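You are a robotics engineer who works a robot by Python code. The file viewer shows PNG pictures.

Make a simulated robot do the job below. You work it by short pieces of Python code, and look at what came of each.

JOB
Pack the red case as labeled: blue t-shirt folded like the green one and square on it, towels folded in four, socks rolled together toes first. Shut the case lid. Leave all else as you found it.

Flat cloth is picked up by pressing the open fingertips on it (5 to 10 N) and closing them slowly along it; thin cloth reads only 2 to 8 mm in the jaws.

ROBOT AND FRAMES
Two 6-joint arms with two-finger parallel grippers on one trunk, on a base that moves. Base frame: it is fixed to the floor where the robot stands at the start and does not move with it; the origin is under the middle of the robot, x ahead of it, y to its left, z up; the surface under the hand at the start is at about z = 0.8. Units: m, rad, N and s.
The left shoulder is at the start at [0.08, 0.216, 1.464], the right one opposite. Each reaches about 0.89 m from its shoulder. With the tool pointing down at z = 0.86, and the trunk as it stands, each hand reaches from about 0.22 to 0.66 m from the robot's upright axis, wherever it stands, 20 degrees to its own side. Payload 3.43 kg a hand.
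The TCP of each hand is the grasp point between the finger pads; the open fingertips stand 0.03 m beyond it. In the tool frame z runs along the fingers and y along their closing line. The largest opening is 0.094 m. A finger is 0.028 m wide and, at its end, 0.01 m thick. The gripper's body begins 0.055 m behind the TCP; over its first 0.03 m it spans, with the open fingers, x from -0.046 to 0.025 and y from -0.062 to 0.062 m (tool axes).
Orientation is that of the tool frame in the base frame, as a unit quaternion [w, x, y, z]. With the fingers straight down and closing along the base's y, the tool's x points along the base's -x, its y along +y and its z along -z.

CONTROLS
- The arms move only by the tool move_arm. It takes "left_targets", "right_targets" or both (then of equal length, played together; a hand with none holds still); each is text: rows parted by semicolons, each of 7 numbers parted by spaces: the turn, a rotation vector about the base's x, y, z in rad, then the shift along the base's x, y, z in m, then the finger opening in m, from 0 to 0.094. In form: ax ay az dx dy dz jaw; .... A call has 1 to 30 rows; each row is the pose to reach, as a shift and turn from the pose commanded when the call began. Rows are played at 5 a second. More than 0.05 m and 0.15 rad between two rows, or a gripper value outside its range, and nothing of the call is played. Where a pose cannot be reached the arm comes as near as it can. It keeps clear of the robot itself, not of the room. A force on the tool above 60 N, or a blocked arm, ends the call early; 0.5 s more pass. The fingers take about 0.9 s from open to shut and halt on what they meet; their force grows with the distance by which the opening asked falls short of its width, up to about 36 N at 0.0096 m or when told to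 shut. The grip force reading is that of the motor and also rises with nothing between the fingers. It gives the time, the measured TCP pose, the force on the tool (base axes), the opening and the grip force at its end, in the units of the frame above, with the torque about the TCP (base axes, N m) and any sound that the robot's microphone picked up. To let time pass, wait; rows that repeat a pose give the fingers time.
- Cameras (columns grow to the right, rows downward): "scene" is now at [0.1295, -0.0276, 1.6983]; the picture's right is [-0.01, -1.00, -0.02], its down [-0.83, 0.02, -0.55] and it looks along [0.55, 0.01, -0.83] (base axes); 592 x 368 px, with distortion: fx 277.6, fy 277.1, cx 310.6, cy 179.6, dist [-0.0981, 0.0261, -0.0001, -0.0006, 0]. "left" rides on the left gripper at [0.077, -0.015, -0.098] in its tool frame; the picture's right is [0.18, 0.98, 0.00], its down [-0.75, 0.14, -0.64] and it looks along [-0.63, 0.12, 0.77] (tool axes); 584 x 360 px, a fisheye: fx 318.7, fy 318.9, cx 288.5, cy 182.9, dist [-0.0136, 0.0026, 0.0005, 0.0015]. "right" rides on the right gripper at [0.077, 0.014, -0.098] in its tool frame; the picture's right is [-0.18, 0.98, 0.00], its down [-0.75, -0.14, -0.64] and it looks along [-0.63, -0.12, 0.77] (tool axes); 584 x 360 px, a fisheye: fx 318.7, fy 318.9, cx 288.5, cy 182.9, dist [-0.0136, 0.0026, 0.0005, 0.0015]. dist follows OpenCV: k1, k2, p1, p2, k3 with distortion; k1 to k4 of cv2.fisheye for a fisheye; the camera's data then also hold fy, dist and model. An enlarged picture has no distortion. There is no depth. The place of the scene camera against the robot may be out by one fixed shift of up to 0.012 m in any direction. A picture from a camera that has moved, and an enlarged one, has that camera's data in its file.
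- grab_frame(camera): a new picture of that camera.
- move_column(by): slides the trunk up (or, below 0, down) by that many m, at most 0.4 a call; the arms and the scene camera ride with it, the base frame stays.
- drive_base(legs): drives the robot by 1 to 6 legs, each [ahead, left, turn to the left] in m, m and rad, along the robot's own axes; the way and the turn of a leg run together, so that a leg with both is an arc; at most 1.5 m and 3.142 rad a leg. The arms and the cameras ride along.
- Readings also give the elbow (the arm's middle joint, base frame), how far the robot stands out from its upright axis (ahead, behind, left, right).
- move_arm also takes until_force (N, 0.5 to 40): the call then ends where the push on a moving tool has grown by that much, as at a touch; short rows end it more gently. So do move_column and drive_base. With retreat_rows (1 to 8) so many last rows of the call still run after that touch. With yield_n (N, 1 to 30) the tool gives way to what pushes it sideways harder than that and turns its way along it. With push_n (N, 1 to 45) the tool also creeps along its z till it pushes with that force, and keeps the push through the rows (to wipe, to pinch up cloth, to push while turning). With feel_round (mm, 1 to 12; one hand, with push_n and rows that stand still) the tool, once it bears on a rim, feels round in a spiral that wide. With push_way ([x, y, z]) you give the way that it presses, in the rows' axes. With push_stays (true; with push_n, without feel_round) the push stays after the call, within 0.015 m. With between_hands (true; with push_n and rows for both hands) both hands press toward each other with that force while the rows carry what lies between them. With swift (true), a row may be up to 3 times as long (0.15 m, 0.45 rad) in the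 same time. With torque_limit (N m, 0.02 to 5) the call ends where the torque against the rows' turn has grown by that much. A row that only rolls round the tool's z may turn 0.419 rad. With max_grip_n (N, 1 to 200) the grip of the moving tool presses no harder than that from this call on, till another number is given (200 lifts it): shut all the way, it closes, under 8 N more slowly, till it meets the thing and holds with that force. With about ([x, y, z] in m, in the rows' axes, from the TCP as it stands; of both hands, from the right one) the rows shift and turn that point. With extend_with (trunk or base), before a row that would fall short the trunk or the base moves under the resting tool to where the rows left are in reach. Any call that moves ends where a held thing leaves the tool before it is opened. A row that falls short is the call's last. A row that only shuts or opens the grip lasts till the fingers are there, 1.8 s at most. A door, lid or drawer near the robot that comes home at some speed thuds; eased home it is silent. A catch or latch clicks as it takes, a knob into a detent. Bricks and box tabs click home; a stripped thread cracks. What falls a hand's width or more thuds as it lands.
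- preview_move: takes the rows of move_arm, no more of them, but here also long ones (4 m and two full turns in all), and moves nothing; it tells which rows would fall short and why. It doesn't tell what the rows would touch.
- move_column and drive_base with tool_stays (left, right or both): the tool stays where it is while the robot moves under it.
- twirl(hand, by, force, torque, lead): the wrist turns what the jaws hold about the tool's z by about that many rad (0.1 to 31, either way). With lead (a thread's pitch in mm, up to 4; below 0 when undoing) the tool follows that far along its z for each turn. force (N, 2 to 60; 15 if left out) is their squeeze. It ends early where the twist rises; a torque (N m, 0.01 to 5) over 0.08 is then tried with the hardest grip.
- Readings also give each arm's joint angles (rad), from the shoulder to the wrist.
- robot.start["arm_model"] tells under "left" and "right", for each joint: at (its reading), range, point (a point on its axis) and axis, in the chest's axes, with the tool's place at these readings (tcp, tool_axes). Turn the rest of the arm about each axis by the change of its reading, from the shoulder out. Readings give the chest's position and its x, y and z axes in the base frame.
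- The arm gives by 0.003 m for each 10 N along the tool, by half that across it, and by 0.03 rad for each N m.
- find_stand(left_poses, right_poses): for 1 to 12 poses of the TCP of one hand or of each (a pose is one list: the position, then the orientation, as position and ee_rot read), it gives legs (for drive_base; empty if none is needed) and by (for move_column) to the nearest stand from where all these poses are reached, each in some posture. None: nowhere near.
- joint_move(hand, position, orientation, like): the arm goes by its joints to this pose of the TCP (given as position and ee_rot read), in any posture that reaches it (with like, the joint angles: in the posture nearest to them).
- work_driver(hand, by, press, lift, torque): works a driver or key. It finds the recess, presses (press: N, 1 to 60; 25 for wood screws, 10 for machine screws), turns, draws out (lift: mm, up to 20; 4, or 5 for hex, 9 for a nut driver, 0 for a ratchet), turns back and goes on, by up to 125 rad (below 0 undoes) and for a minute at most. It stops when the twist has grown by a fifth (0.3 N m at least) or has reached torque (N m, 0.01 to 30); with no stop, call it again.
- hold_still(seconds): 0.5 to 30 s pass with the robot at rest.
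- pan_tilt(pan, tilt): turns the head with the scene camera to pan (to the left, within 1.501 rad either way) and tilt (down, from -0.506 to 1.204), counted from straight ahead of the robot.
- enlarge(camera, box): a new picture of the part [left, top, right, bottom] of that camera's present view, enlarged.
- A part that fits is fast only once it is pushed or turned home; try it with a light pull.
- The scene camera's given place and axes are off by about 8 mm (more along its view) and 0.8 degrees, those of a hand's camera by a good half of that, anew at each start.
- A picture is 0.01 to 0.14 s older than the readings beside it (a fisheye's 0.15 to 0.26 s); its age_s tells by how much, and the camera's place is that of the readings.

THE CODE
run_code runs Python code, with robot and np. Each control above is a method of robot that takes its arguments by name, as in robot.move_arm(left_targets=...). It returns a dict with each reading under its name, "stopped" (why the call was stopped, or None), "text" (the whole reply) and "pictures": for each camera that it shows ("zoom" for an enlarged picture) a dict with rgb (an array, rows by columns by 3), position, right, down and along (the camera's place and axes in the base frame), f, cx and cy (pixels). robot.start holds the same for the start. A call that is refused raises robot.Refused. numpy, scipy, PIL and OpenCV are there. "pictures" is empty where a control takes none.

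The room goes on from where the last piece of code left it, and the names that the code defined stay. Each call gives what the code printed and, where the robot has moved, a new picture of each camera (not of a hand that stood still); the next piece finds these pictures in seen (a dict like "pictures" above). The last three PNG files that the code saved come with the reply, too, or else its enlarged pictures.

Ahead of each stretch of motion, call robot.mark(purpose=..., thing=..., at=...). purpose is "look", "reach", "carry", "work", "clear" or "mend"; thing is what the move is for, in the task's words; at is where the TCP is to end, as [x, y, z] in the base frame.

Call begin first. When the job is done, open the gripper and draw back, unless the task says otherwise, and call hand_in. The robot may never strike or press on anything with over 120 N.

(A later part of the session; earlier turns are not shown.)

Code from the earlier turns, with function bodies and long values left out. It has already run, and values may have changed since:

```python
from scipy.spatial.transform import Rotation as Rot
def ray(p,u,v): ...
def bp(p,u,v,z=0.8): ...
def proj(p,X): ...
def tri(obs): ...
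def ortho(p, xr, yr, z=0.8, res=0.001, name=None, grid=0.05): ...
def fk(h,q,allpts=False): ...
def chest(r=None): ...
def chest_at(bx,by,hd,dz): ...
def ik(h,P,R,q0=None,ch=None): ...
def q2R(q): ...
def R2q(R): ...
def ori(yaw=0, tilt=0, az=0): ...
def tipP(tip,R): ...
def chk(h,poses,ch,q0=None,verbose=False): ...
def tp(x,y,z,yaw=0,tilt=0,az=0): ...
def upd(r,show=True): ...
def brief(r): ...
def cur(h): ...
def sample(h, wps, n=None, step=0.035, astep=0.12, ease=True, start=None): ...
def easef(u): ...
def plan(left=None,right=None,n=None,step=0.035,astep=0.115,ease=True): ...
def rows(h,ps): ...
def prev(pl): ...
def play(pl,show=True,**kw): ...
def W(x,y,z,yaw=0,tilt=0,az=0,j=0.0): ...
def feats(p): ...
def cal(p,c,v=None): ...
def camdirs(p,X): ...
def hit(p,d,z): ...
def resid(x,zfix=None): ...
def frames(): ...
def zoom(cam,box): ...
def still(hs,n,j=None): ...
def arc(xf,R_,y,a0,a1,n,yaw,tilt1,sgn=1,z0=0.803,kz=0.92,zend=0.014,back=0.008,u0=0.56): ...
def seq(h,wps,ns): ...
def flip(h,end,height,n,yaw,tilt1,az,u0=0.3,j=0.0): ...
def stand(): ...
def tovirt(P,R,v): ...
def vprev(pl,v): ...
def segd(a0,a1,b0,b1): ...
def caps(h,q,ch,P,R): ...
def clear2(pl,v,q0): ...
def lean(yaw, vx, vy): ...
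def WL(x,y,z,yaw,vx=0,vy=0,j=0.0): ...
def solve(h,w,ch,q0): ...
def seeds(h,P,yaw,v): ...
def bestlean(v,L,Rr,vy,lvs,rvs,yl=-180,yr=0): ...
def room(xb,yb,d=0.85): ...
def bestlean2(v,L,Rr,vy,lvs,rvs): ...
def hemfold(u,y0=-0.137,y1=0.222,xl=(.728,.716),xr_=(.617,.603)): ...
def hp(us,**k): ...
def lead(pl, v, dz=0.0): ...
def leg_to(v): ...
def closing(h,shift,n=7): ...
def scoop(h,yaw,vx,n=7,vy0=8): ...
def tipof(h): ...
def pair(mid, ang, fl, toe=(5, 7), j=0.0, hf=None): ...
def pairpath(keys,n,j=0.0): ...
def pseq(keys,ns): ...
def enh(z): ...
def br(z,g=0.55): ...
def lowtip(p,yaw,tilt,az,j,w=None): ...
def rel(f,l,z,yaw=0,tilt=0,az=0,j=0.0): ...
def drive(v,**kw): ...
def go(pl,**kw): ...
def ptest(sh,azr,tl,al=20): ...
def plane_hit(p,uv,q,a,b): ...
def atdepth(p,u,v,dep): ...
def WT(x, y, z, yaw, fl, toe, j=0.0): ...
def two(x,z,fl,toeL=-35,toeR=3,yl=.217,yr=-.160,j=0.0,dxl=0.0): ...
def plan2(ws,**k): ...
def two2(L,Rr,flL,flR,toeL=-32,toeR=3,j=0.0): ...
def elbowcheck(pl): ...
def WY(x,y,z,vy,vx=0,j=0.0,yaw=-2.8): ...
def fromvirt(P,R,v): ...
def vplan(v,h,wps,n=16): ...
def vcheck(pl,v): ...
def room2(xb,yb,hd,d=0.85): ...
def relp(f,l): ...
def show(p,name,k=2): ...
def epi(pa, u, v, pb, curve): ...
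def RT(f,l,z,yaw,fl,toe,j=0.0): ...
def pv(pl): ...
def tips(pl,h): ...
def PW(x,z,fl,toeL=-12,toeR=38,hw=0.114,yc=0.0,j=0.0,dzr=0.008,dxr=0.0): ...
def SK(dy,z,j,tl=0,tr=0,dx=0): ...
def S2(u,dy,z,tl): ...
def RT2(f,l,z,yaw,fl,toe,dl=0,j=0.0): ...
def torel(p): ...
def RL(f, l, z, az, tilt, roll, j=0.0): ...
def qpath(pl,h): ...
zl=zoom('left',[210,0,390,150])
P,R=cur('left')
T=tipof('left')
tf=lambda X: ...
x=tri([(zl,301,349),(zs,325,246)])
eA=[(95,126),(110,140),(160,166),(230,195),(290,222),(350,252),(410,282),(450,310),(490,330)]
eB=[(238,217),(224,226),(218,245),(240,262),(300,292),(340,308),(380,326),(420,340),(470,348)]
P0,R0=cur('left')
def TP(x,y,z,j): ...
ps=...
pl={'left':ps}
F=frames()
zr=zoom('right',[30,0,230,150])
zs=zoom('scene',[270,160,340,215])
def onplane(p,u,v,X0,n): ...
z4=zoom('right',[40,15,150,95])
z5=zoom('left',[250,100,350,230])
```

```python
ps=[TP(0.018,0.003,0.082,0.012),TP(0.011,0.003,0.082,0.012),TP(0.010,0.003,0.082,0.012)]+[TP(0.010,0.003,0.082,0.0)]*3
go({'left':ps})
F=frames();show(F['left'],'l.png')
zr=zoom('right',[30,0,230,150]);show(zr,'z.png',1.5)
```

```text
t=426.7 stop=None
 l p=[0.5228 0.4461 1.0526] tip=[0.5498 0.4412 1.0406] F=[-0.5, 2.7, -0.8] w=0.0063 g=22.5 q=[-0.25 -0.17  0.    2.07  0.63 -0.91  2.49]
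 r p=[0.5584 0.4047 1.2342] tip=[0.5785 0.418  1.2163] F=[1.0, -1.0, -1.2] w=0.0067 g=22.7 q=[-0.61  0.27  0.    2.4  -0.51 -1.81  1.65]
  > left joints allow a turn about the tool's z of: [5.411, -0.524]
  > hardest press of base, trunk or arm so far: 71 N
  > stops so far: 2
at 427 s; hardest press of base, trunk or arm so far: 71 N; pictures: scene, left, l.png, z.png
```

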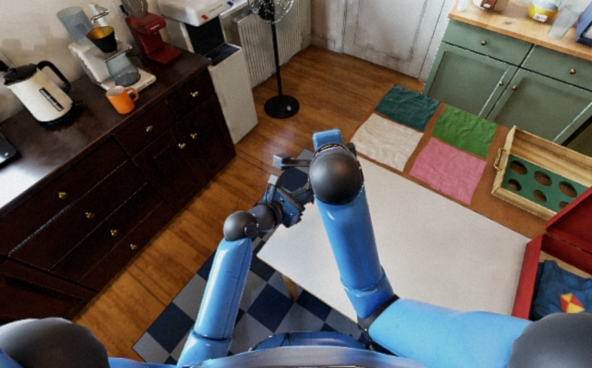

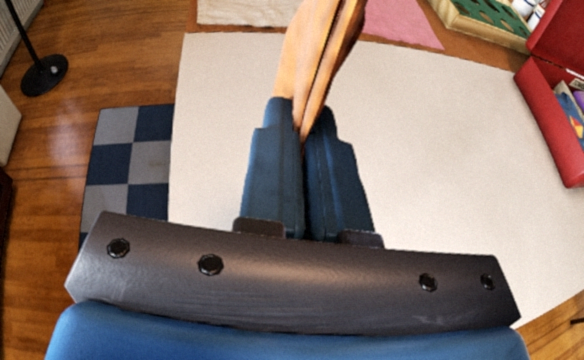

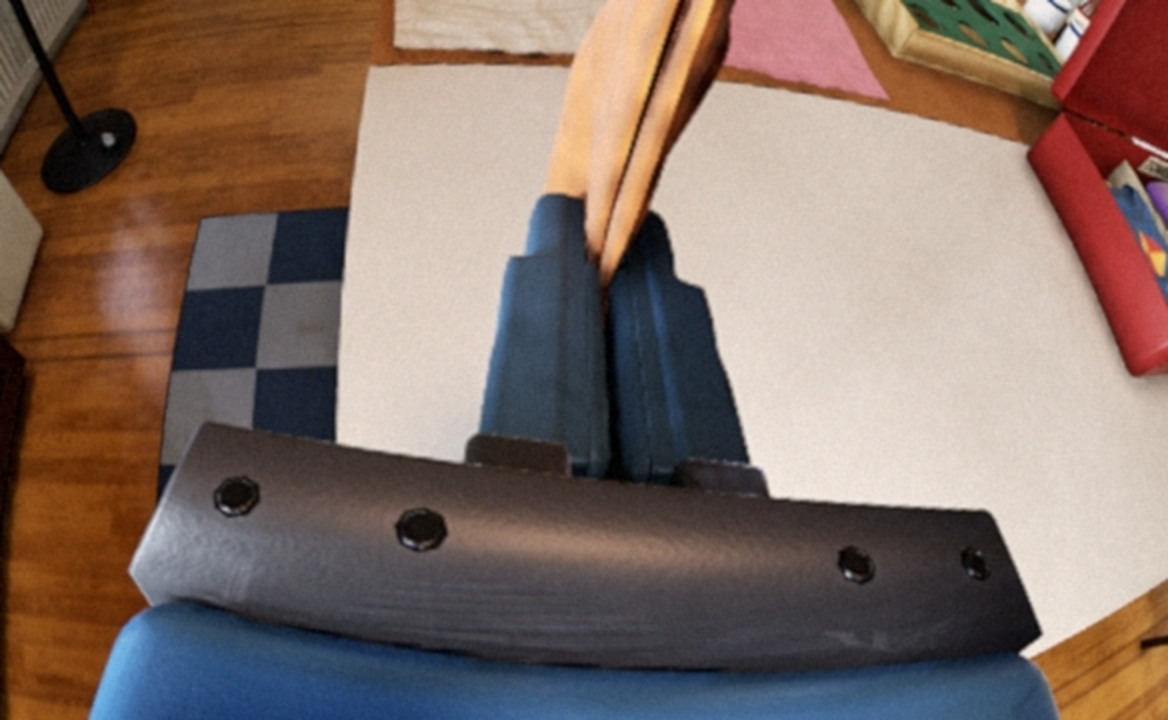

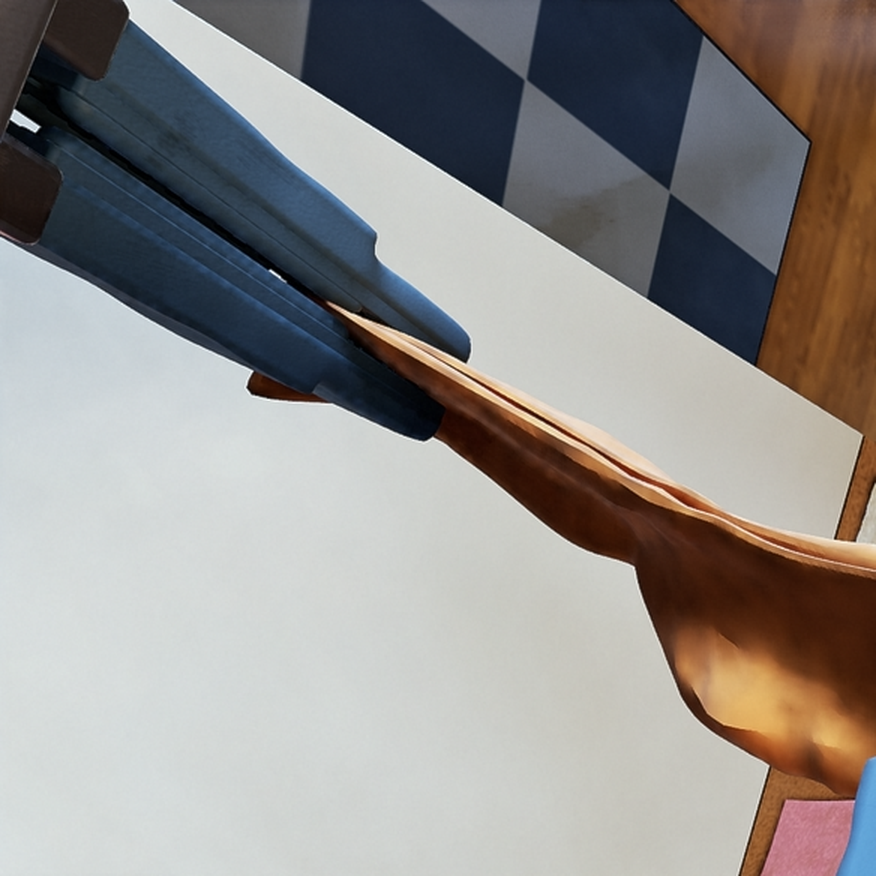

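```python
from scipy.optimize import brentq
from scipy.spatial.transform import Slerp
def core(n=360,a=0.029,b=0.033,off=0.005,ch=0.004):
    # outline (x_tool,y_tool), starting at the exit (+x) and running toward -y (the left finger)
    al=-np.linspace(0,2*np.pi,n+1);nx,ny=np.cos(al),np.sin(al)
    pts=np.c_[np.sign(np.round(nx,9))*(a/2-ch)+(ch+off)*nx,np.sign(np.round(ny,9))*(b/2-ch)+(ch+off)*ny]
    return pts,np.c_[nx,ny]
CP,CN=core();CL=np.r_[0,np.cumsum(np.linalg.norm(np.diff(CP,axis=0),axis=1))]+0.005
def strlen(D,phi):
    # cuff grip at distance D, at angle phi (deg) from the exit direction in the winding sense
    a=-np.radians(phi);Pt=D*np.array([np.cos(a),np.sin(a)])
    i0=int(max(0,phi-90))
    for i in range(i0,361):
        if np.dot(Pt-CP[i],CN[i])>=0: break
    return CL[i]+np.linalg.norm(Pt-CP[i])
print(CL[-1],[ (p,round(brentq(lambda D:strlen(D,p)-0.162,0.03,0.3),3)) for p in (0,45,90,135,180,225,270,300,320)])
print(torel(tipof('left')),torel(tipof('right')),cur('left')[1].T@(tipof('right')-tipof('left')))
def windplan(N,th1,psi1,L0=0.160,zL=1.0,tilt1=82,azL=-45):
    PL0,RL0=cur('left');TL0=tipof('left');PR0,RR0=cur('right');d0=RL0.T@(tipof('right')-TL0)
    P1,R1,_=RL(0.515,-0.01,zL,azL,tilt1,0);T1=P1+0.03*R1[:,2]
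    sl=Slerp([0,1],Rot.from_matrix([RL0,R1]));R2=RT2(0.5,0,1,-90,30,-8,azL+90)[1];sr=Slerp([0,1],Rot.from_matrix([RR0,R2]))
    sm=lambda x:(lambda t:t*t*(3-2*t))(min(max(x,0),1))
    out={'left':[],'right':[]};info=[]
    for i in range(N):
        s=(i+1)/N;e=easef(s);b=sm(s/0.8)
        Rb=sl(b).as_matrix();Tb=TL0+(T1-TL0)*b;th=th1*e
        psi=-np.degrees(np.arctan2(d0[1],d0[0]))*(1-b)+psi1*sm((s-0.55)/0.45)
        D=brentq(lambda D:strlen(D,th+psi)-L0,0.03,0.3) if th+psi>0 else 0.173
        ax=d0[2]+(-0.008-d0[2])*sm(s/0.6)
        Tr=Tb+Rb@np.array([D*np.cos(np.radians(psi)),-D*np.sin(np.radians(psi)),ax])
        Rl=Rb@Rot.from_rotvec([0,0,np.radians(th)]).as_matrix();Rr=sr(b).as_matrix()
        out['left'].append((tipP(Tb,Rl),Rl,0.0));out['right'].append((tipP(Tr,Rr),Rr,0.0));info.append((th,psi,D))
    return out,np.round(info,3)
wp,info=windplan(42,215,55)
print(info[::4],info[-1])
print(qpath(wp,'left')[::8],qpath(wp,'right')[::8],qpath(wp,'left')[-1],qpath(wp,'right')[-1])
print(elbowcheck(wp))
print(max(Rot.from_matrix(a[1]@b[1].T).magnitude() for a,b in zip(wp['left'],wp['left'][1:])))
```

```text
0.15354790283069922 [(0, 0.177), (45, 0.17), (90, 0.156), (135, 0.136), (180, 0.118), (225, 0.098), (270, 0.08), (300, 0.066), (320, 0.057)]
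[ 0.5098 -0.0052  1.0406] [ 0.5201 -0.0406  1.2163] [ 0.1739  0.0185 -0.0409]
[[  2.739  -6.058   0.173]
 [ 17.005  -5.71    0.174]
 [ 35.729  -5.      0.171]
 [ 57.795  -4.05    0.166]
 [ 82.09   -2.983   0.157]
 [107.5    -1.922   0.147]
 [132.91    0.566   0.135]
 [157.205  12.423   0.12 ]
 [179.271  29.457   0.103]
 [197.995  45.489   0.088]
 [212.261  54.554   0.079]] [215.     55.      0.078]
[[-0.26 -0.16  0.    2.07  0.61 -0.92  2.46  0.  ]
 [-0.25 -0.18  0.    2.03  0.68 -0.84  1.81  0.  ]
 [-0.24 -0.2   0.    1.94  0.86 -0.71  0.81  0.  ]
 [-0.23 -0.21  0.    1.84  1.11 -0.61 -0.33  0.  ]
 [-0.23 -0.2   0.    1.79  1.25 -0.58 -1.29  0.  ]
 [-0.23 -0.2   0.    1.79  1.26 -0.58 -1.86  0.  ]] [[-0.59  0.26  0.    2.4  -0.48 -1.81  1.66  0.  ]
 [-0.53  0.28  0.    2.39 -0.35 -1.84  1.58  0.  ]
 [-0.44  0.29  0.    2.33 -0.14 -1.89  1.44  0.  ]
 [-0.39  0.3   0.    2.22  0.03 -1.92  1.32  0.  ]
 [-0.43  0.34  0.    1.99  0.06 -1.78  1.29  0.  ]
 [-0.46  0.3   0.    1.89  0.04 -1.65  1.3   0.  ]] [-0.23 -0.2   0.    1.79  1.26 -0.58 -1.91  0.  ] [-0.46  0.29  0.    1.89  0.04 -1.64  1.3   0.  ]
[]
0.11241263313529312
at 427 s; hardest press of base, trunk or arm so far: 71 N; pictures: none, as the robot has not moved
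```

```python
robot.mark(purpose='work',thing='roll both socks together, toes first',at=[*relp(0.495,0.01),1.005])
wp,info=windplan(38,215,55)
go({h:wp[h][:22] for h in wp})
print(info[21])
F=frames();show(F['left'],'l.png');show(F['right'],'r.png')
zs=zoom('scene',[255,150,365,225]);show(zs,'z3.png')
```

```text
t=431.6 stop=None
 l p=[0.5266 0.4454 1.0138] tip=[0.5556 0.44   1.0082] F=[0.9, 2.6, -0.4] w=0.0052 g=36.2 q=[-0.23 -0.21  0.    1.84  1.14 -0.61 -0.28]
 r p=[0.5639 0.4218 1.1687] tip=[0.5732 0.4364 1.1442] F=[-0.4, -3.2, 0.1] w=0.0067 g=22.6 q=[-0.4   0.3   0.    2.24 -0.   -1.92  1.32]
  > left joints allow a turn about the tool's z of: [2.618, -3.142]
  > right joints allow a turn about the tool's z of: [1.571, -4.189]
  > hardest press of base, trunk or arm so far: 71 N
  > stops so far: 2
[128.611  -0.481   0.138]
at 432 s; hardest press of base, trunk or arm so far: 71 N; pictures: scene, right, left, l.png, r.png, z3.png
```

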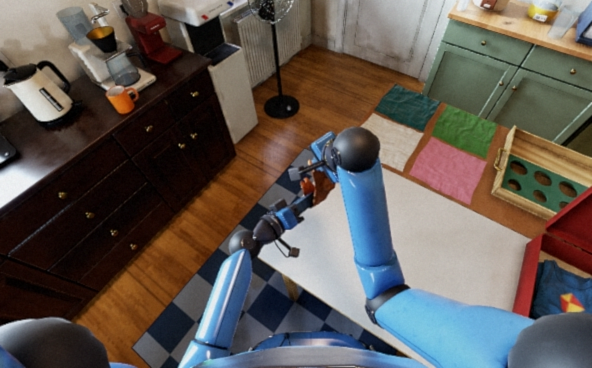

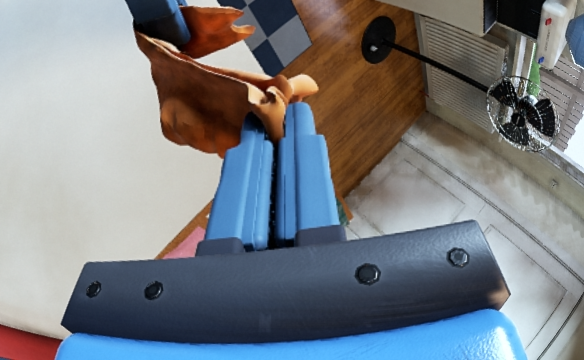

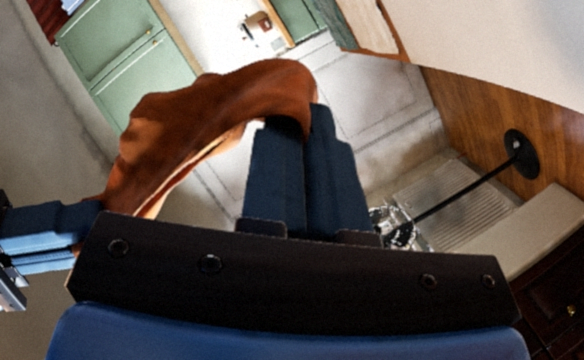

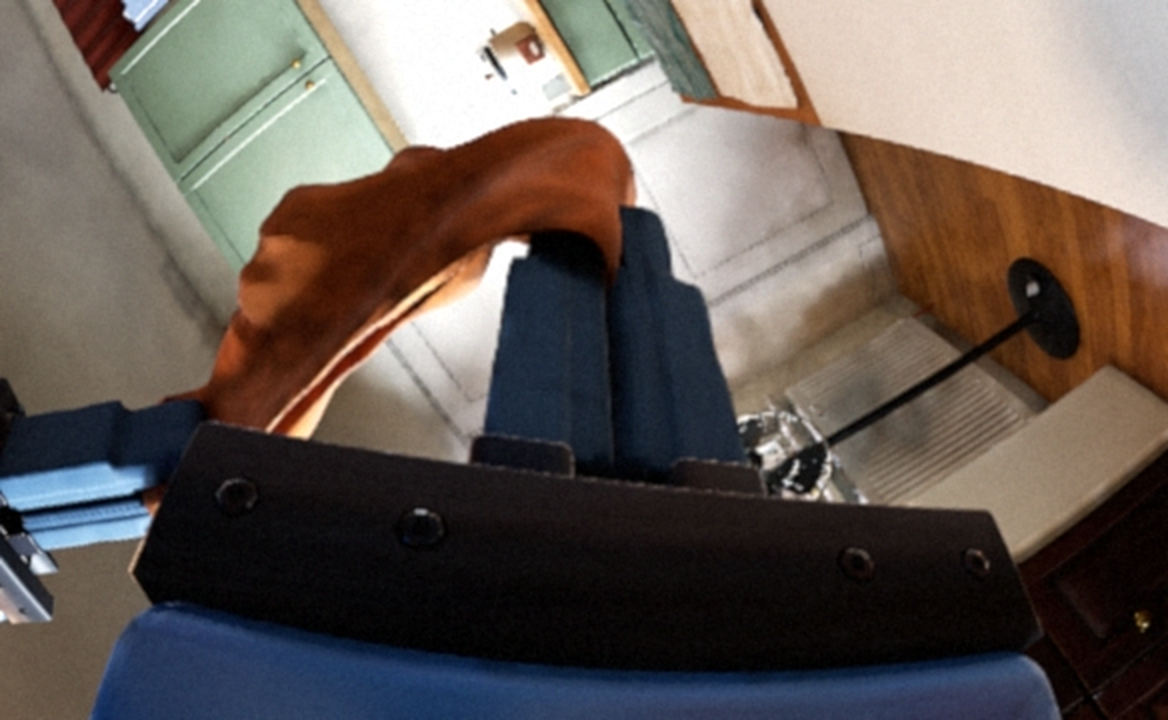

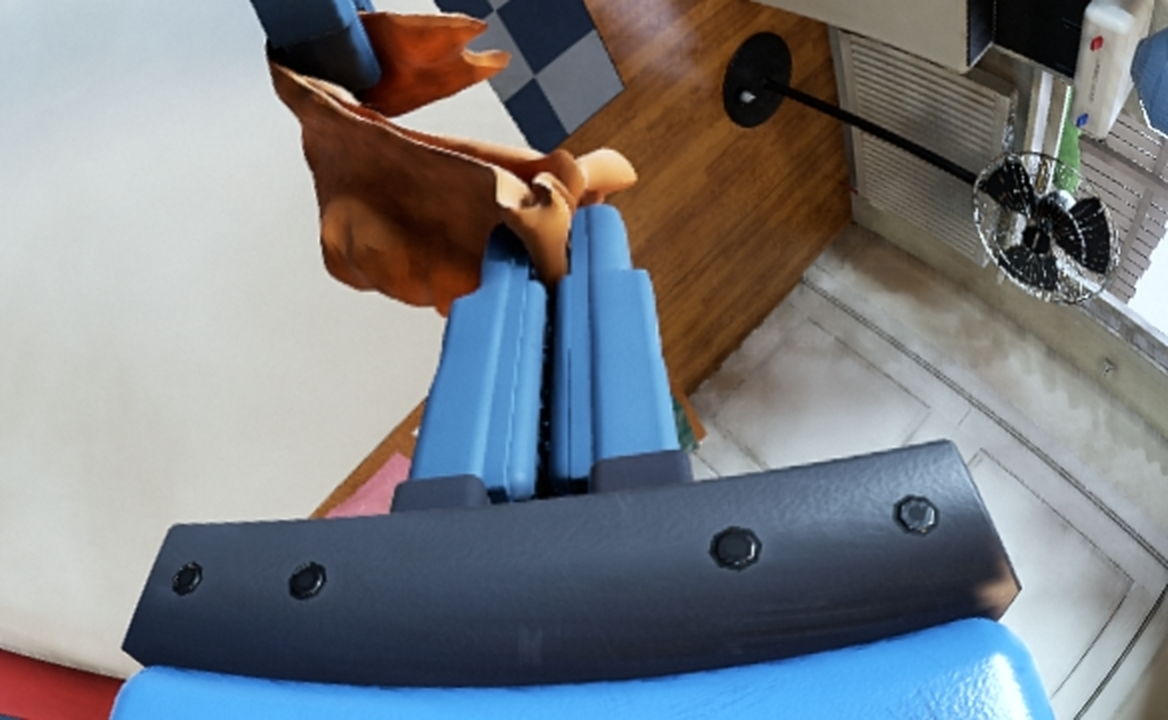

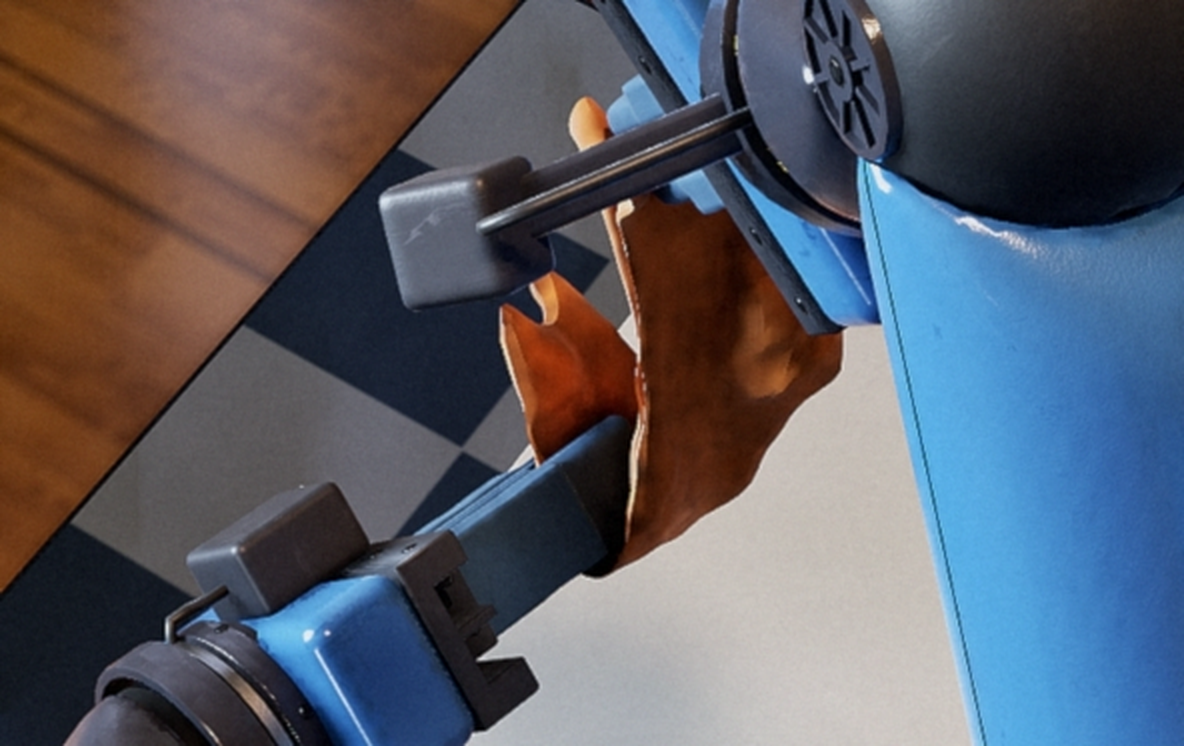

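```python
PLc,RLc=cur('left');PRc,RRc=cur('right')
axv=RLc[:,2]
d=tipof('right')-tipof('left');rad=d-axv*np.dot(d,axv);u=rad/np.linalg.norm(rad)
print(np.dot(d,axv),np.linalg.norm(rad))
tang=np.cross(axv,u)
R2=Rot.from_rotvec(np.cross(u,axv)*np.radians(-14)).as_matrix()@RRc
print(np.dot(RRc[:,2],axv),np.dot(R2[:,2],axv))
T2=tipof('left')+u*0.136+axv*(-0.058)
pl=plan(right=[(tipP(T2,R2),R2,0.0)],n=5);print(pv(pl));go(pl)
F=frames();show(F['left'],'l.png');show(F['right'],'r.png')
zs=zoom('scene',[255,150,365,225]);show(zs,'z3.png')
```

```text
-0.007599496806744136 0.13696727350250942
0.3643737507124984 0.5381311352769802
([('right', 4, 0.161, -0.124)], 'every row is in reach')
ELBOW near trunk [('right', 4, 0.161, -0.124)]
Traceback (most recent call last):
  File "code180", line 9, in <module>
    pl=plan(right=[(tipP(T2,R2),R2,0.0)],n=5);print(pv(pl));go(pl)
                                                            ~~^^^^
  File "code86", line 14, in go
    if bad: print('ELBOW near trunk',bad[:6]);raise RuntimeError('elbow')
                                              ^^^^^^^^^^^^^^^^^^^^^^^^^^^
RuntimeError: elbow
at 432 s; hardest press of base, trunk or arm so far: 71 N; pictures: scene
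```

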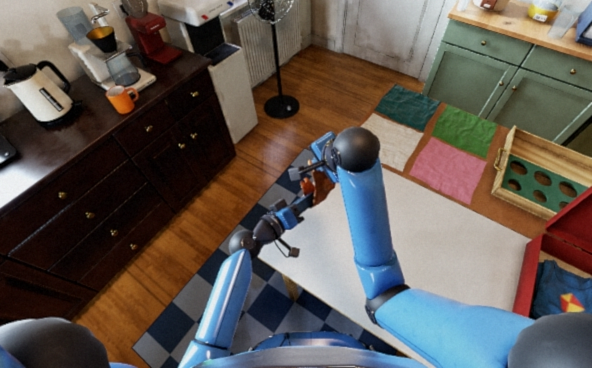

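```python
pl=plan(left=[(PLc+axv*0.05+u*0.001,RLc,0.0)],n=5);print(pv(pl));go(pl)
F=frames();show(F['left'],'l.png');show(F['right'],'r.png')
zs=zoom('scene',[255,150,365,225]);show(zs,'z3.png')
```

```text
([], 'every row is in reach')
t=433.1 stop=None
 l p=[0.5755 0.4362 1.0056] tip=[0.6045 0.4308 1.    ] F=[-0.8, 3.2, 0.4] w=0.0052 g=36.0 q=[-0.31 -0.09  0.    1.7   1.11 -0.53 -0.25]
 r p=[0.564  0.4219 1.1683] tip=[0.5733 0.4365 1.1438] F=[0.2, -3.5, -1.2] w=0.0067 g=22.3 q=[-0.41  0.3   0.    2.24 -0.01 -1.92  1.32]
  > left joints allow a turn about the tool's z of: [2.793, -3.142]
  > hardest press of base, trunk or arm so far: 71 N
  > stops so far: 2
at 434 s; hardest press of base, trunk or arm so far: 71 N; pictures: scene, left, l.png, r.png, z3.png
```

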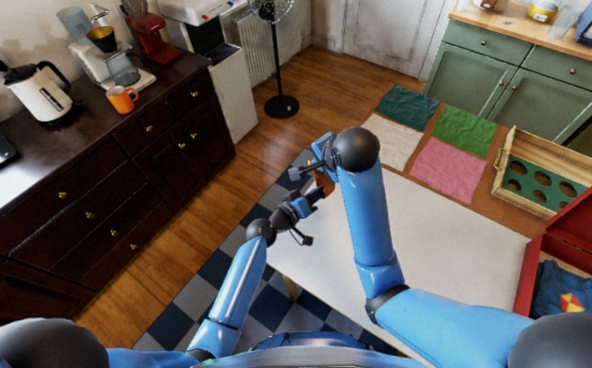

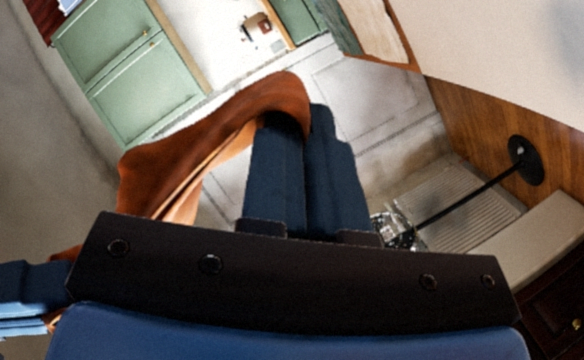

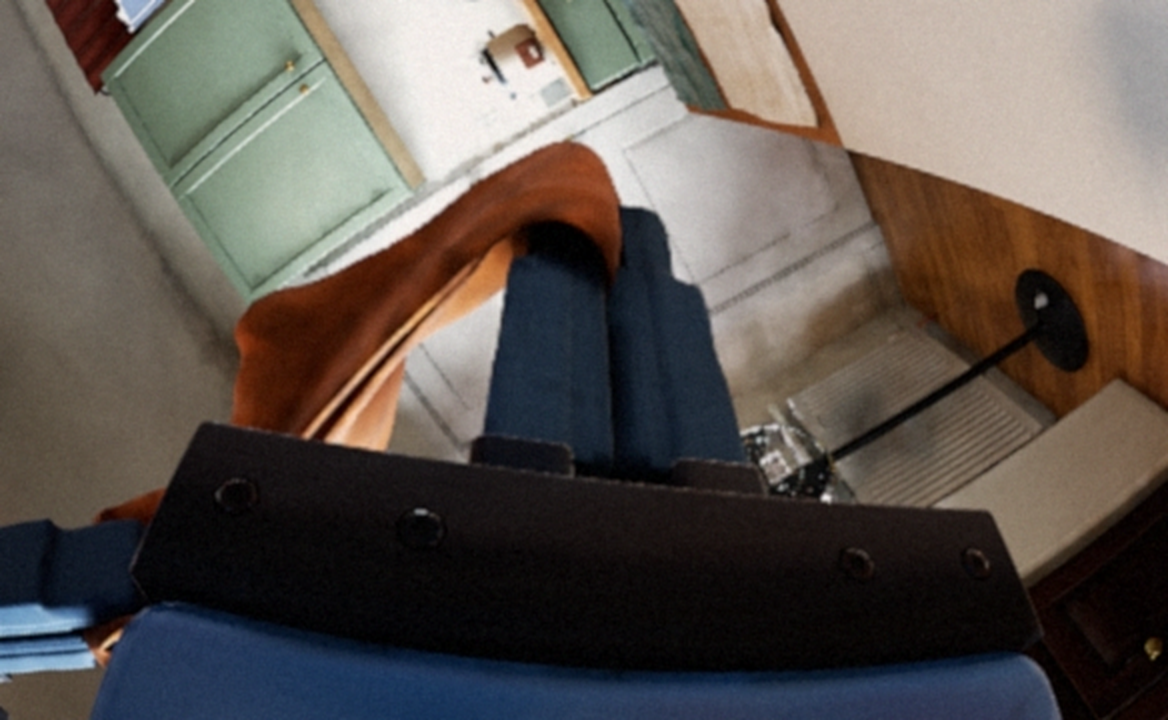

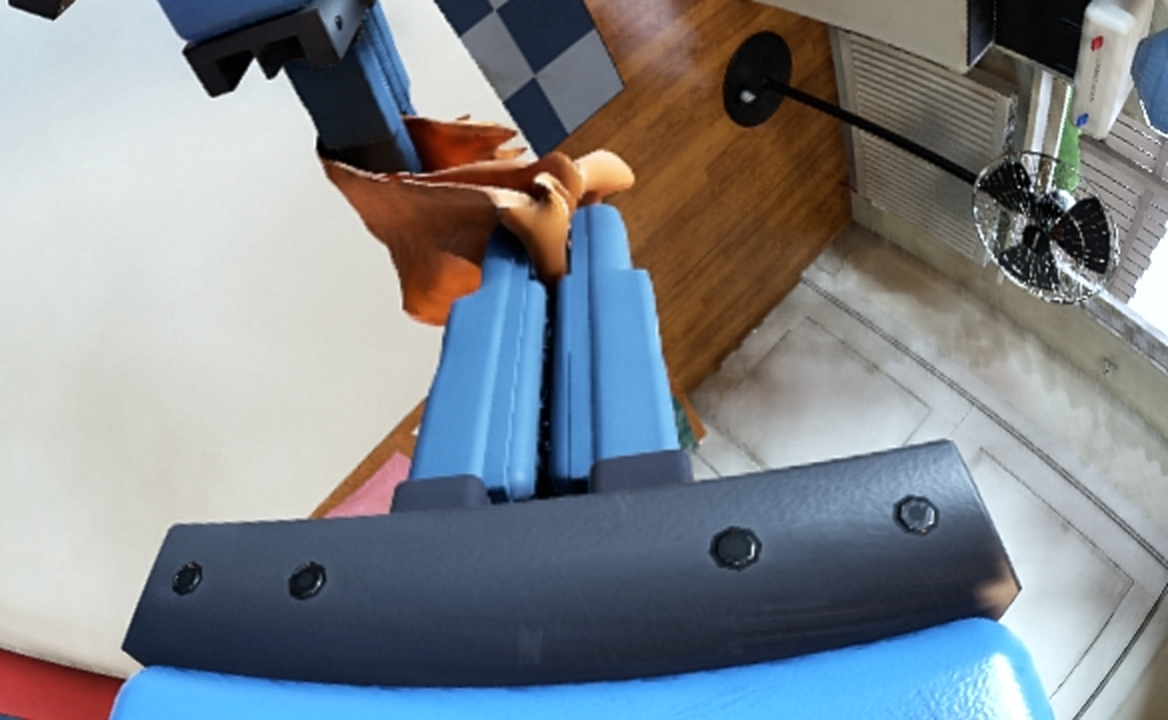

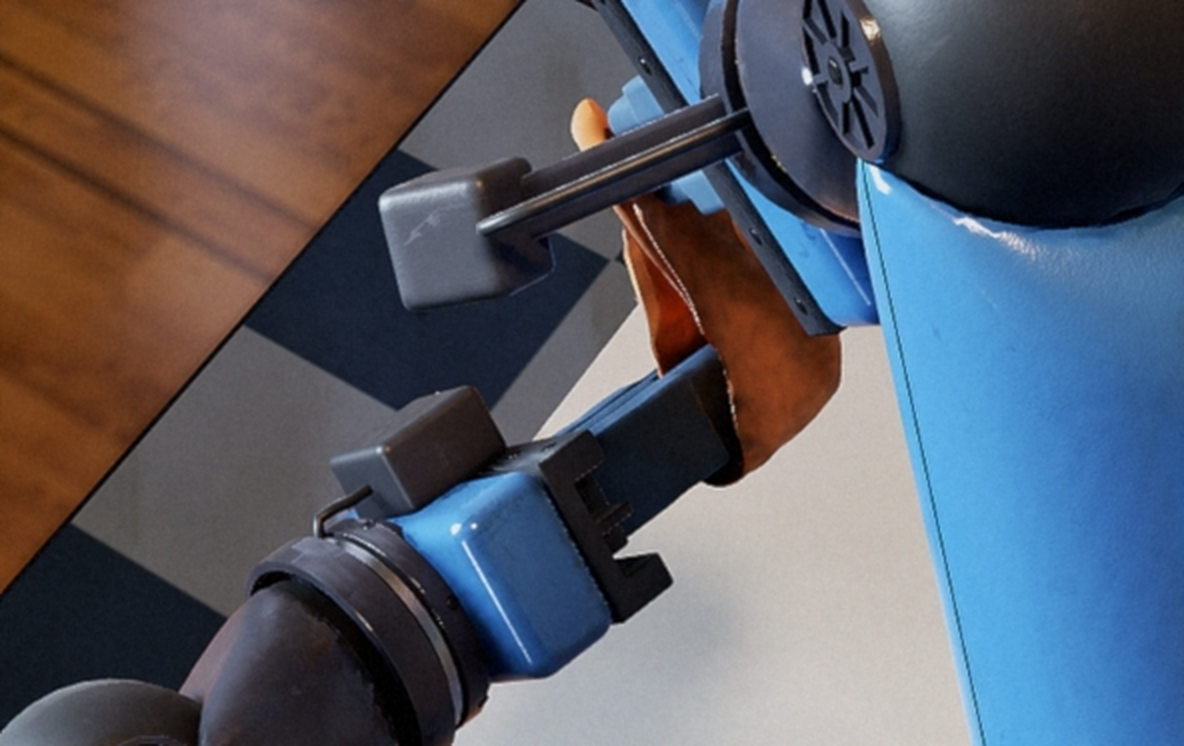

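```python
zl=zoom('left',[110,50,350,230]);show(zl,'z.png',1.7)
zr=zoom('right',[130,20,330,170]);show(zr,'z2.png',1.7)
P,R=cur('left');T=tipof('left')
print('up in tool',R.T@[0,0,1],'cuff',tf(tipof('right')),'camR',tf(zr['position']))
```

```text
up in tool [-0.6131 -0.7676 -0.1868] cuff [-0.0844 -0.1058 -0.058 ] camR [-0.1047 -0.1948 -0.176 ]
at 434 s; hardest press of base, trunk or arm so far: 71 N; pictures: z.png, z2.png
```

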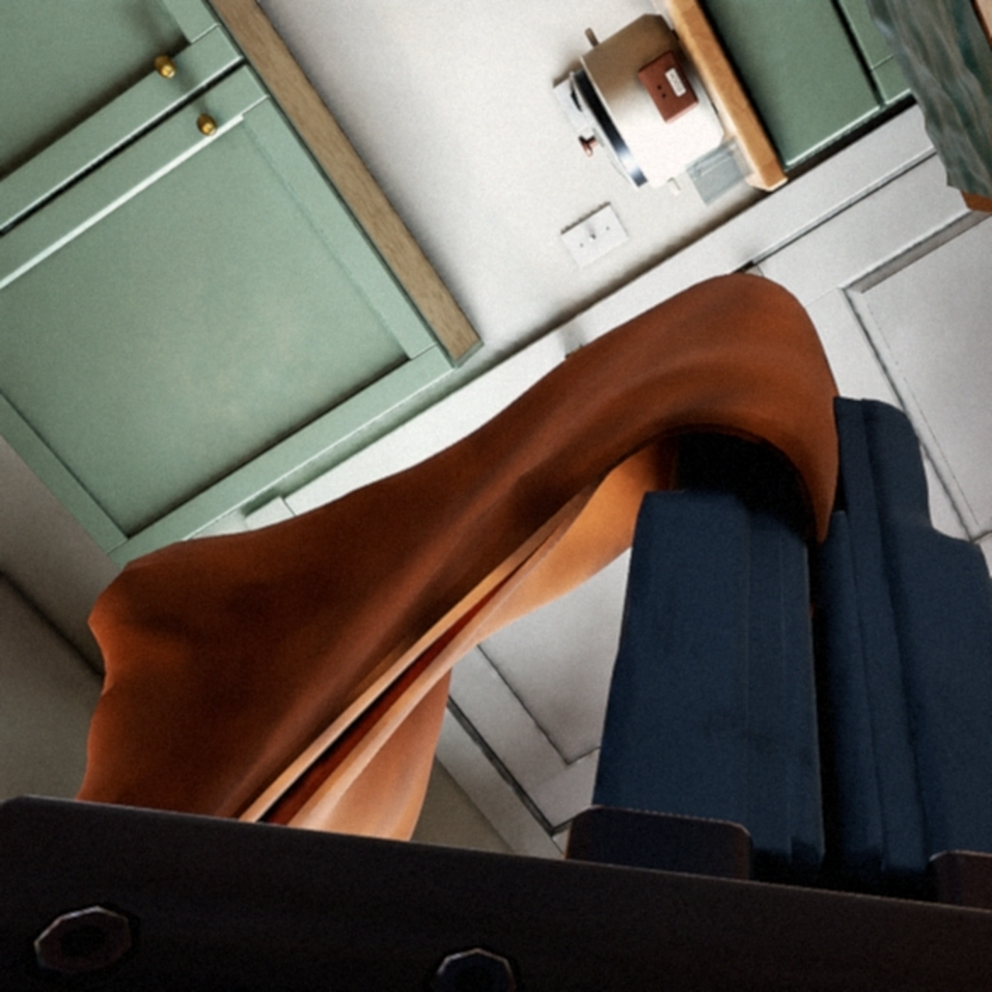

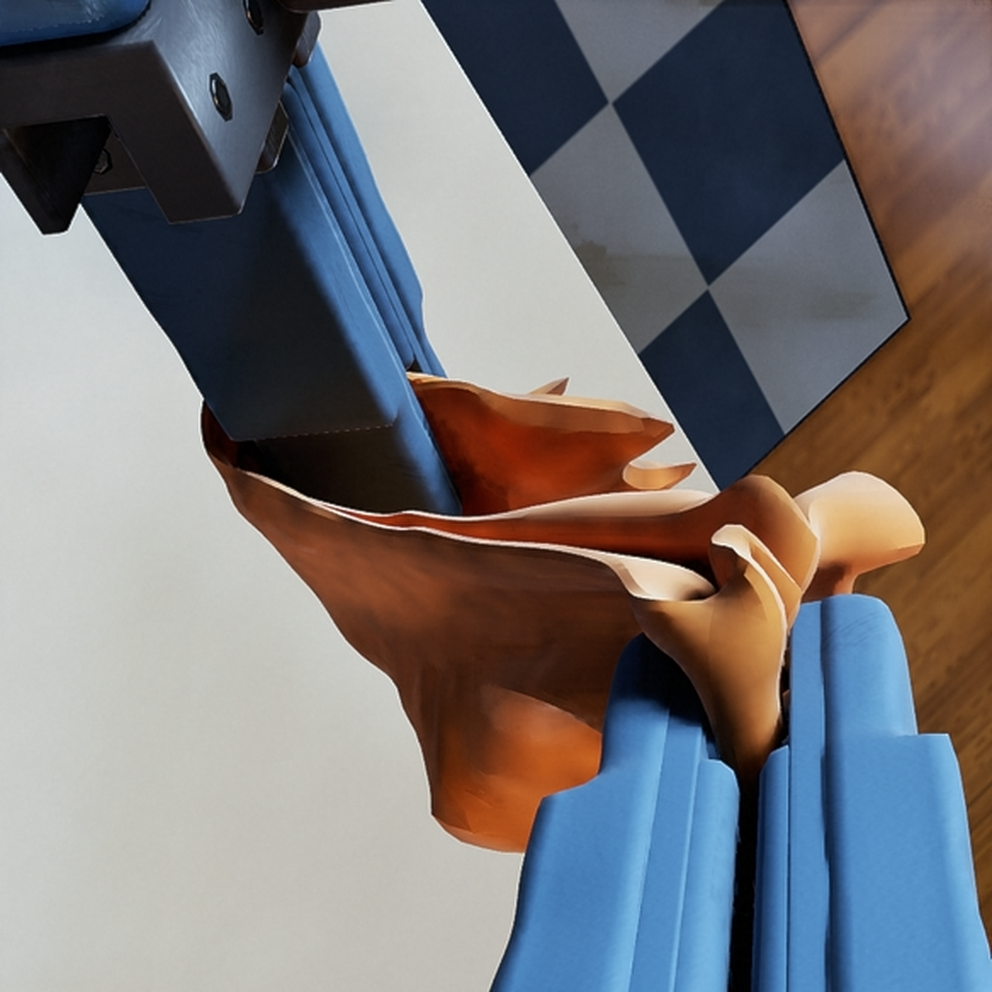

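```python
eR=np.array([(207,403),(203,430),(215,455),(250,477),(300,497),(350,517),(400,529),(470,538),(540,547),(600,558),(632,598)])/1.7
pts=[]
for uv in [(818,535),(805,480),(770,442),(720,428),(670,435),(620,463),(580,495),(520,550),(440,630),(350,712),(245,815)]:
    X,e,_=epi(zl,uv[0]/1.7,uv[1]/1.7,zr,eR);print(uv,tf(X),e);pts.append(X)
print(tf(tri([(zr,672/1.7,427/1.7),(zs,0,0)])[0]) if 0 else '')
```

```text
(818, 535) [-0.0302  0.0145  0.0386] 0.0
(805, 480) [-0.0089  0.0071  0.0191] 0.0
(770, 442) [ 0.0026 -0.0005  0.007 ] 0.0
(720, 428) [ 0.0224 -0.0095 -0.0297] 0.0
(670, 435) [ 0.0154 -0.0141 -0.0194] 0.0
(620, 463) [ 0.0144 -0.0187 -0.0251] 0.0
(580, 495) [ 0.0155 -0.0218 -0.0343] 0.0
(520, 550) [ 0.0055 -0.0276 -0.0303] 0.0
(440, 630) [ 0.0072 -0.0322 -0.0471] 0.0
(350, 712) [ 0.0019 -0.0386 -0.0536] 0.0
(245, 815) [-0.0045 -0.0456 -0.0613] 0.0
at 434 s; hardest press of base, trunk or arm so far: 71 N; pictures: none, as the robot has not moved
```

```python
dl=np.interp(np.arange(16),[0,6,15],[0.055,0.052,0.025])
pl={'left':[(P+R[:,2]*a,R,j) for (P,R,j),a in zip(wp['left'][22:],dl)],'right':wp['right'][22:]}
print(pv(pl));go({h:pl[h][:9] for h in pl});print(info[30])
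F=frames();show(F['left'],'l.png');show(F['right'],'r.png')
zs=zoom('scene',[255,150,365,225]);show(zs,'z3.png')
```

```text
([], 'every row is in reach')
t=435.9 stop=None
 l p=[0.5712 0.4375 0.9979] tip=[0.6004 0.4321 0.9937] F=[0.0, 5.1, -0.3] w=0.0052 g=36.0 q=[-0.3  -0.1   0.    1.66  1.29 -0.5  -1.43]
 r p=[0.5629 0.4803 1.1068] tip=[0.5699 0.4942 1.0811] F=[0.5, -4.9, -0.3] w=0.0067 g=22.0 q=[-0.46  0.33  0.    1.96  0.02 -1.75  1.29]
  > left joints allow a turn about the tool's z of: [1.571, -4.363]
  > right joints allow a turn about the tool's z of: [1.571, -4.189]
  > hardest press of base, trunk or arm so far: 71 N
  > stops so far: 2
[185.598  34.896   0.098]
at 439 s; hardest press of base, trunk or arm so far: 71 N; pictures: scene, right, left, l.png, r.png, z3.png
```

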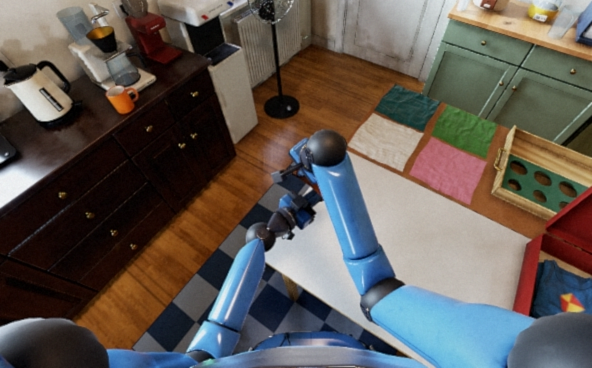

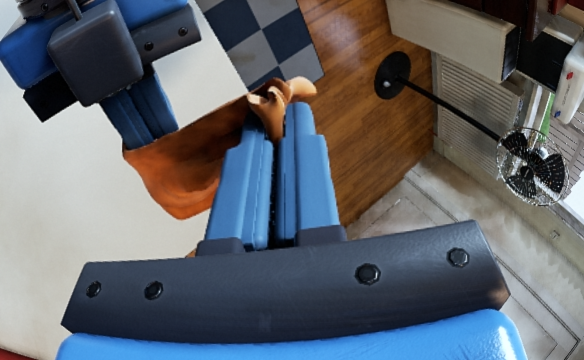

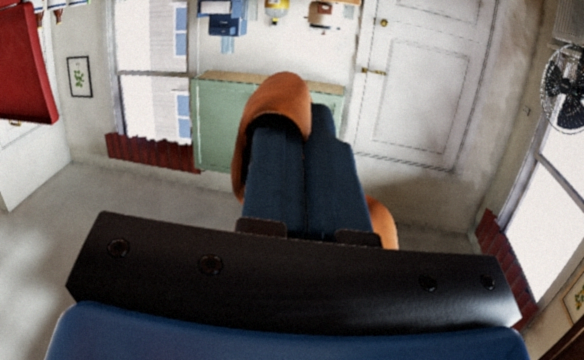

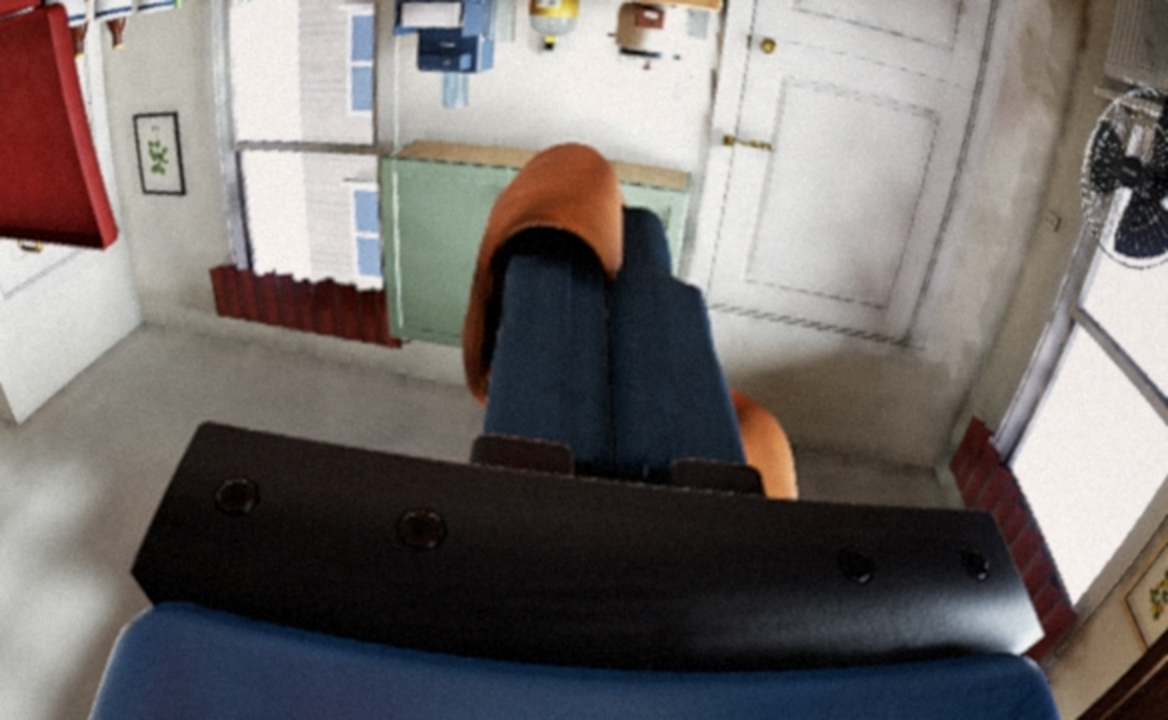

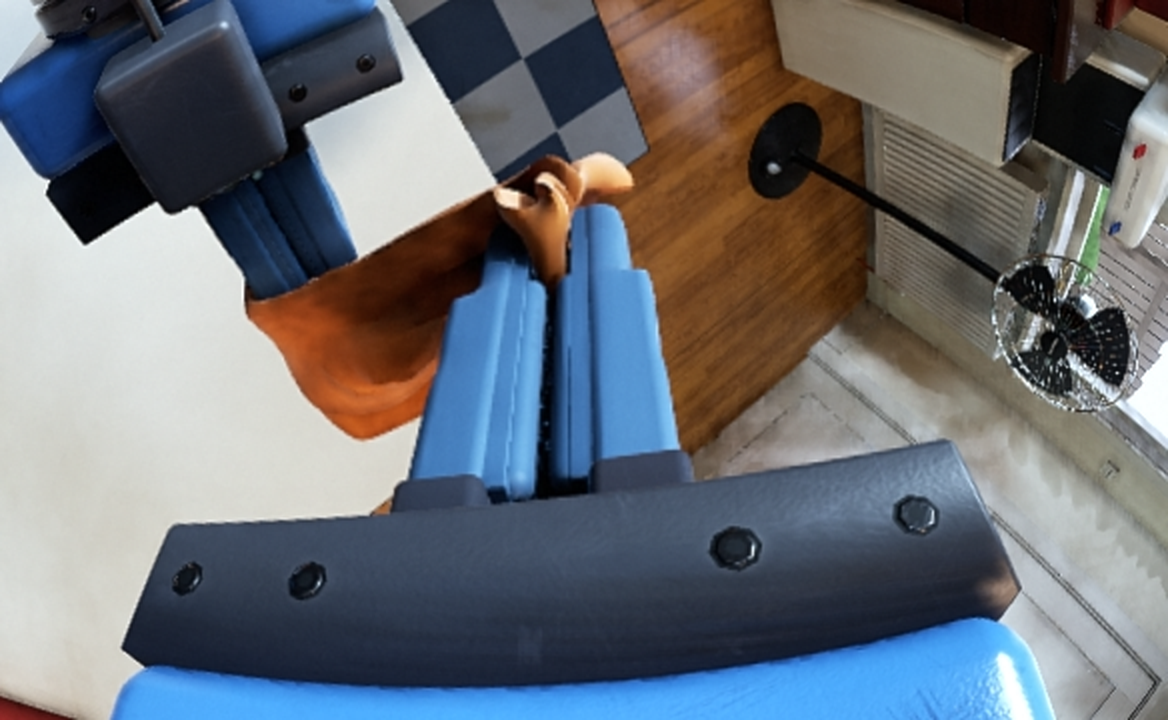

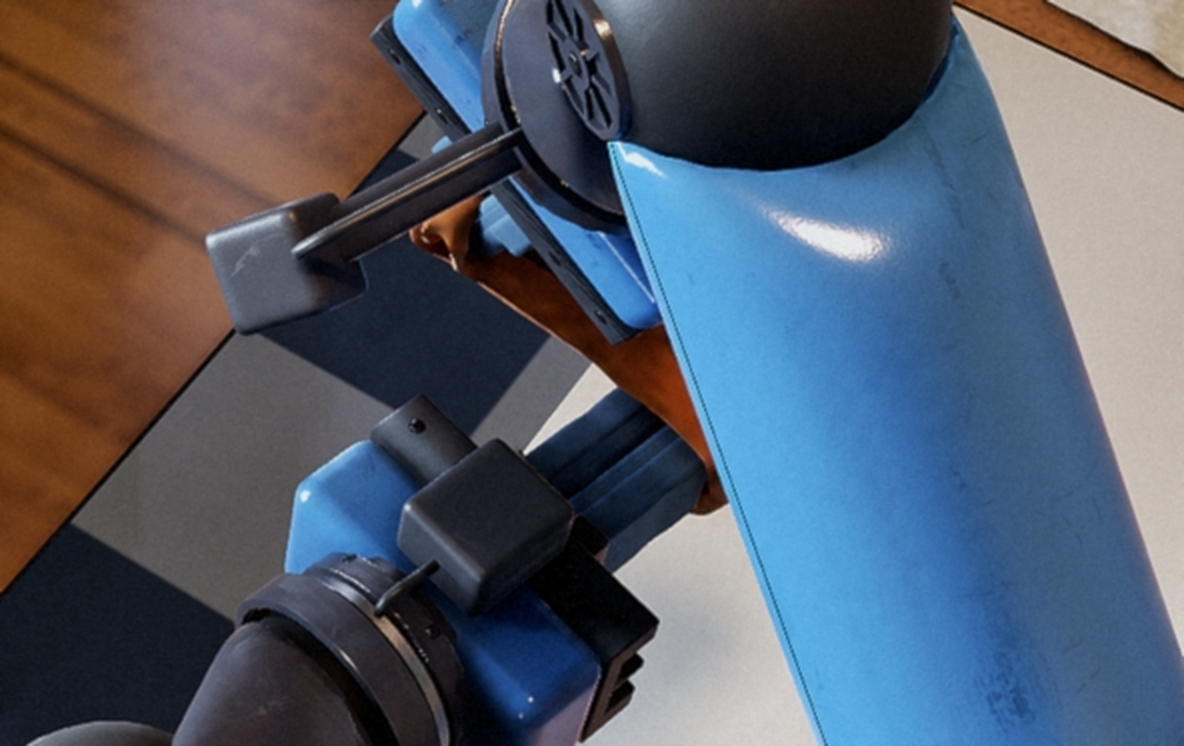

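```python
Pb,Rb,_=RL(0.515,-0.01,1.0,-45,82,0);Tb=Pb+0.03*Rb[:,2]
RRa=cur('right')[1];R2=RT2(0.5,0,1,-90,24,4,45)[1];print(np.dot(R2[:,2],Rb[:,2]))
sr=Slerp([0,1],Rot.from_matrix([RRa,R2]))
N=13;pl={'left':[],'right':[]}
for i in range(N):
    e=easef((i+1)/N);th=185.6+(240-185.6)*e;psi=35+(72-35)*e
    D=brentq(lambda D:strlen(D,th+psi)-0.161,0.03,0.3)
    dl_=0.05+(0.025-0.05)*e; ax=-0.008+0.010*e
    Tr=Tb+Rb@np.array([D*np.cos(np.radians(psi)),-D*np.sin(np.radians(psi)),ax])
    Rl=Rb@Rot.from_rotvec([0,0,np.radians(th)]).as_matrix();Rr=sr(e).as_matrix()
    pl['left'].append((tipP(Tb+Rb[:,2]*dl_,Rl),Rl,0.0));pl['right'].append((tipP(Tr,Rr),Rr,0.0))
print(D,pv(pl),qpath(pl,'left')[-1],qpath(pl,'right')[-1]);go(pl)
F=frames();show(F['left'],'l.png');show(F['right'],'r.png')
zs=zoom('scene',[255,150,365,225]);show(zs,'z3.png')
```

```text
0.05775363669691718
0.05949222452295151 ([], 'every row is in reach') [-0.27 -0.14  0.    1.72  1.25 -0.53 -2.34  0.  ] [-0.35  0.36  0.    1.74  0.26 -1.73  1.21  0.  ]
t=442.5 stop=None
 l p=[0.5524 0.441  1.0002] tip=[0.5817 0.4358 0.9961] F=[0.6, 4.4, -2.1] w=0.0052 g=36.0 q=[-0.27 -0.15  0.    1.71  1.3  -0.52 -2.38]
 r p=[0.5714 0.4824 1.0455] tip=[0.5714 0.4948 1.0182] F=[-0.3, -3.4, 1.3] w=0.0063 g=22.2 q=[-0.36  0.36  0.    1.74  0.24 -1.74  1.22]
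  > left joints allow a turn about the tool's z of: [0.524, -5.411]
  > right joints allow a turn about the tool's z of: [1.745, -4.189]
  > hardest press of base, trunk or arm so far: 71 N
  > stops so far: 2
at 445 s; hardest press of base, trunk or arm so far: 71 N; pictures: scene, right, left, l.png, r.png, z3.png
```

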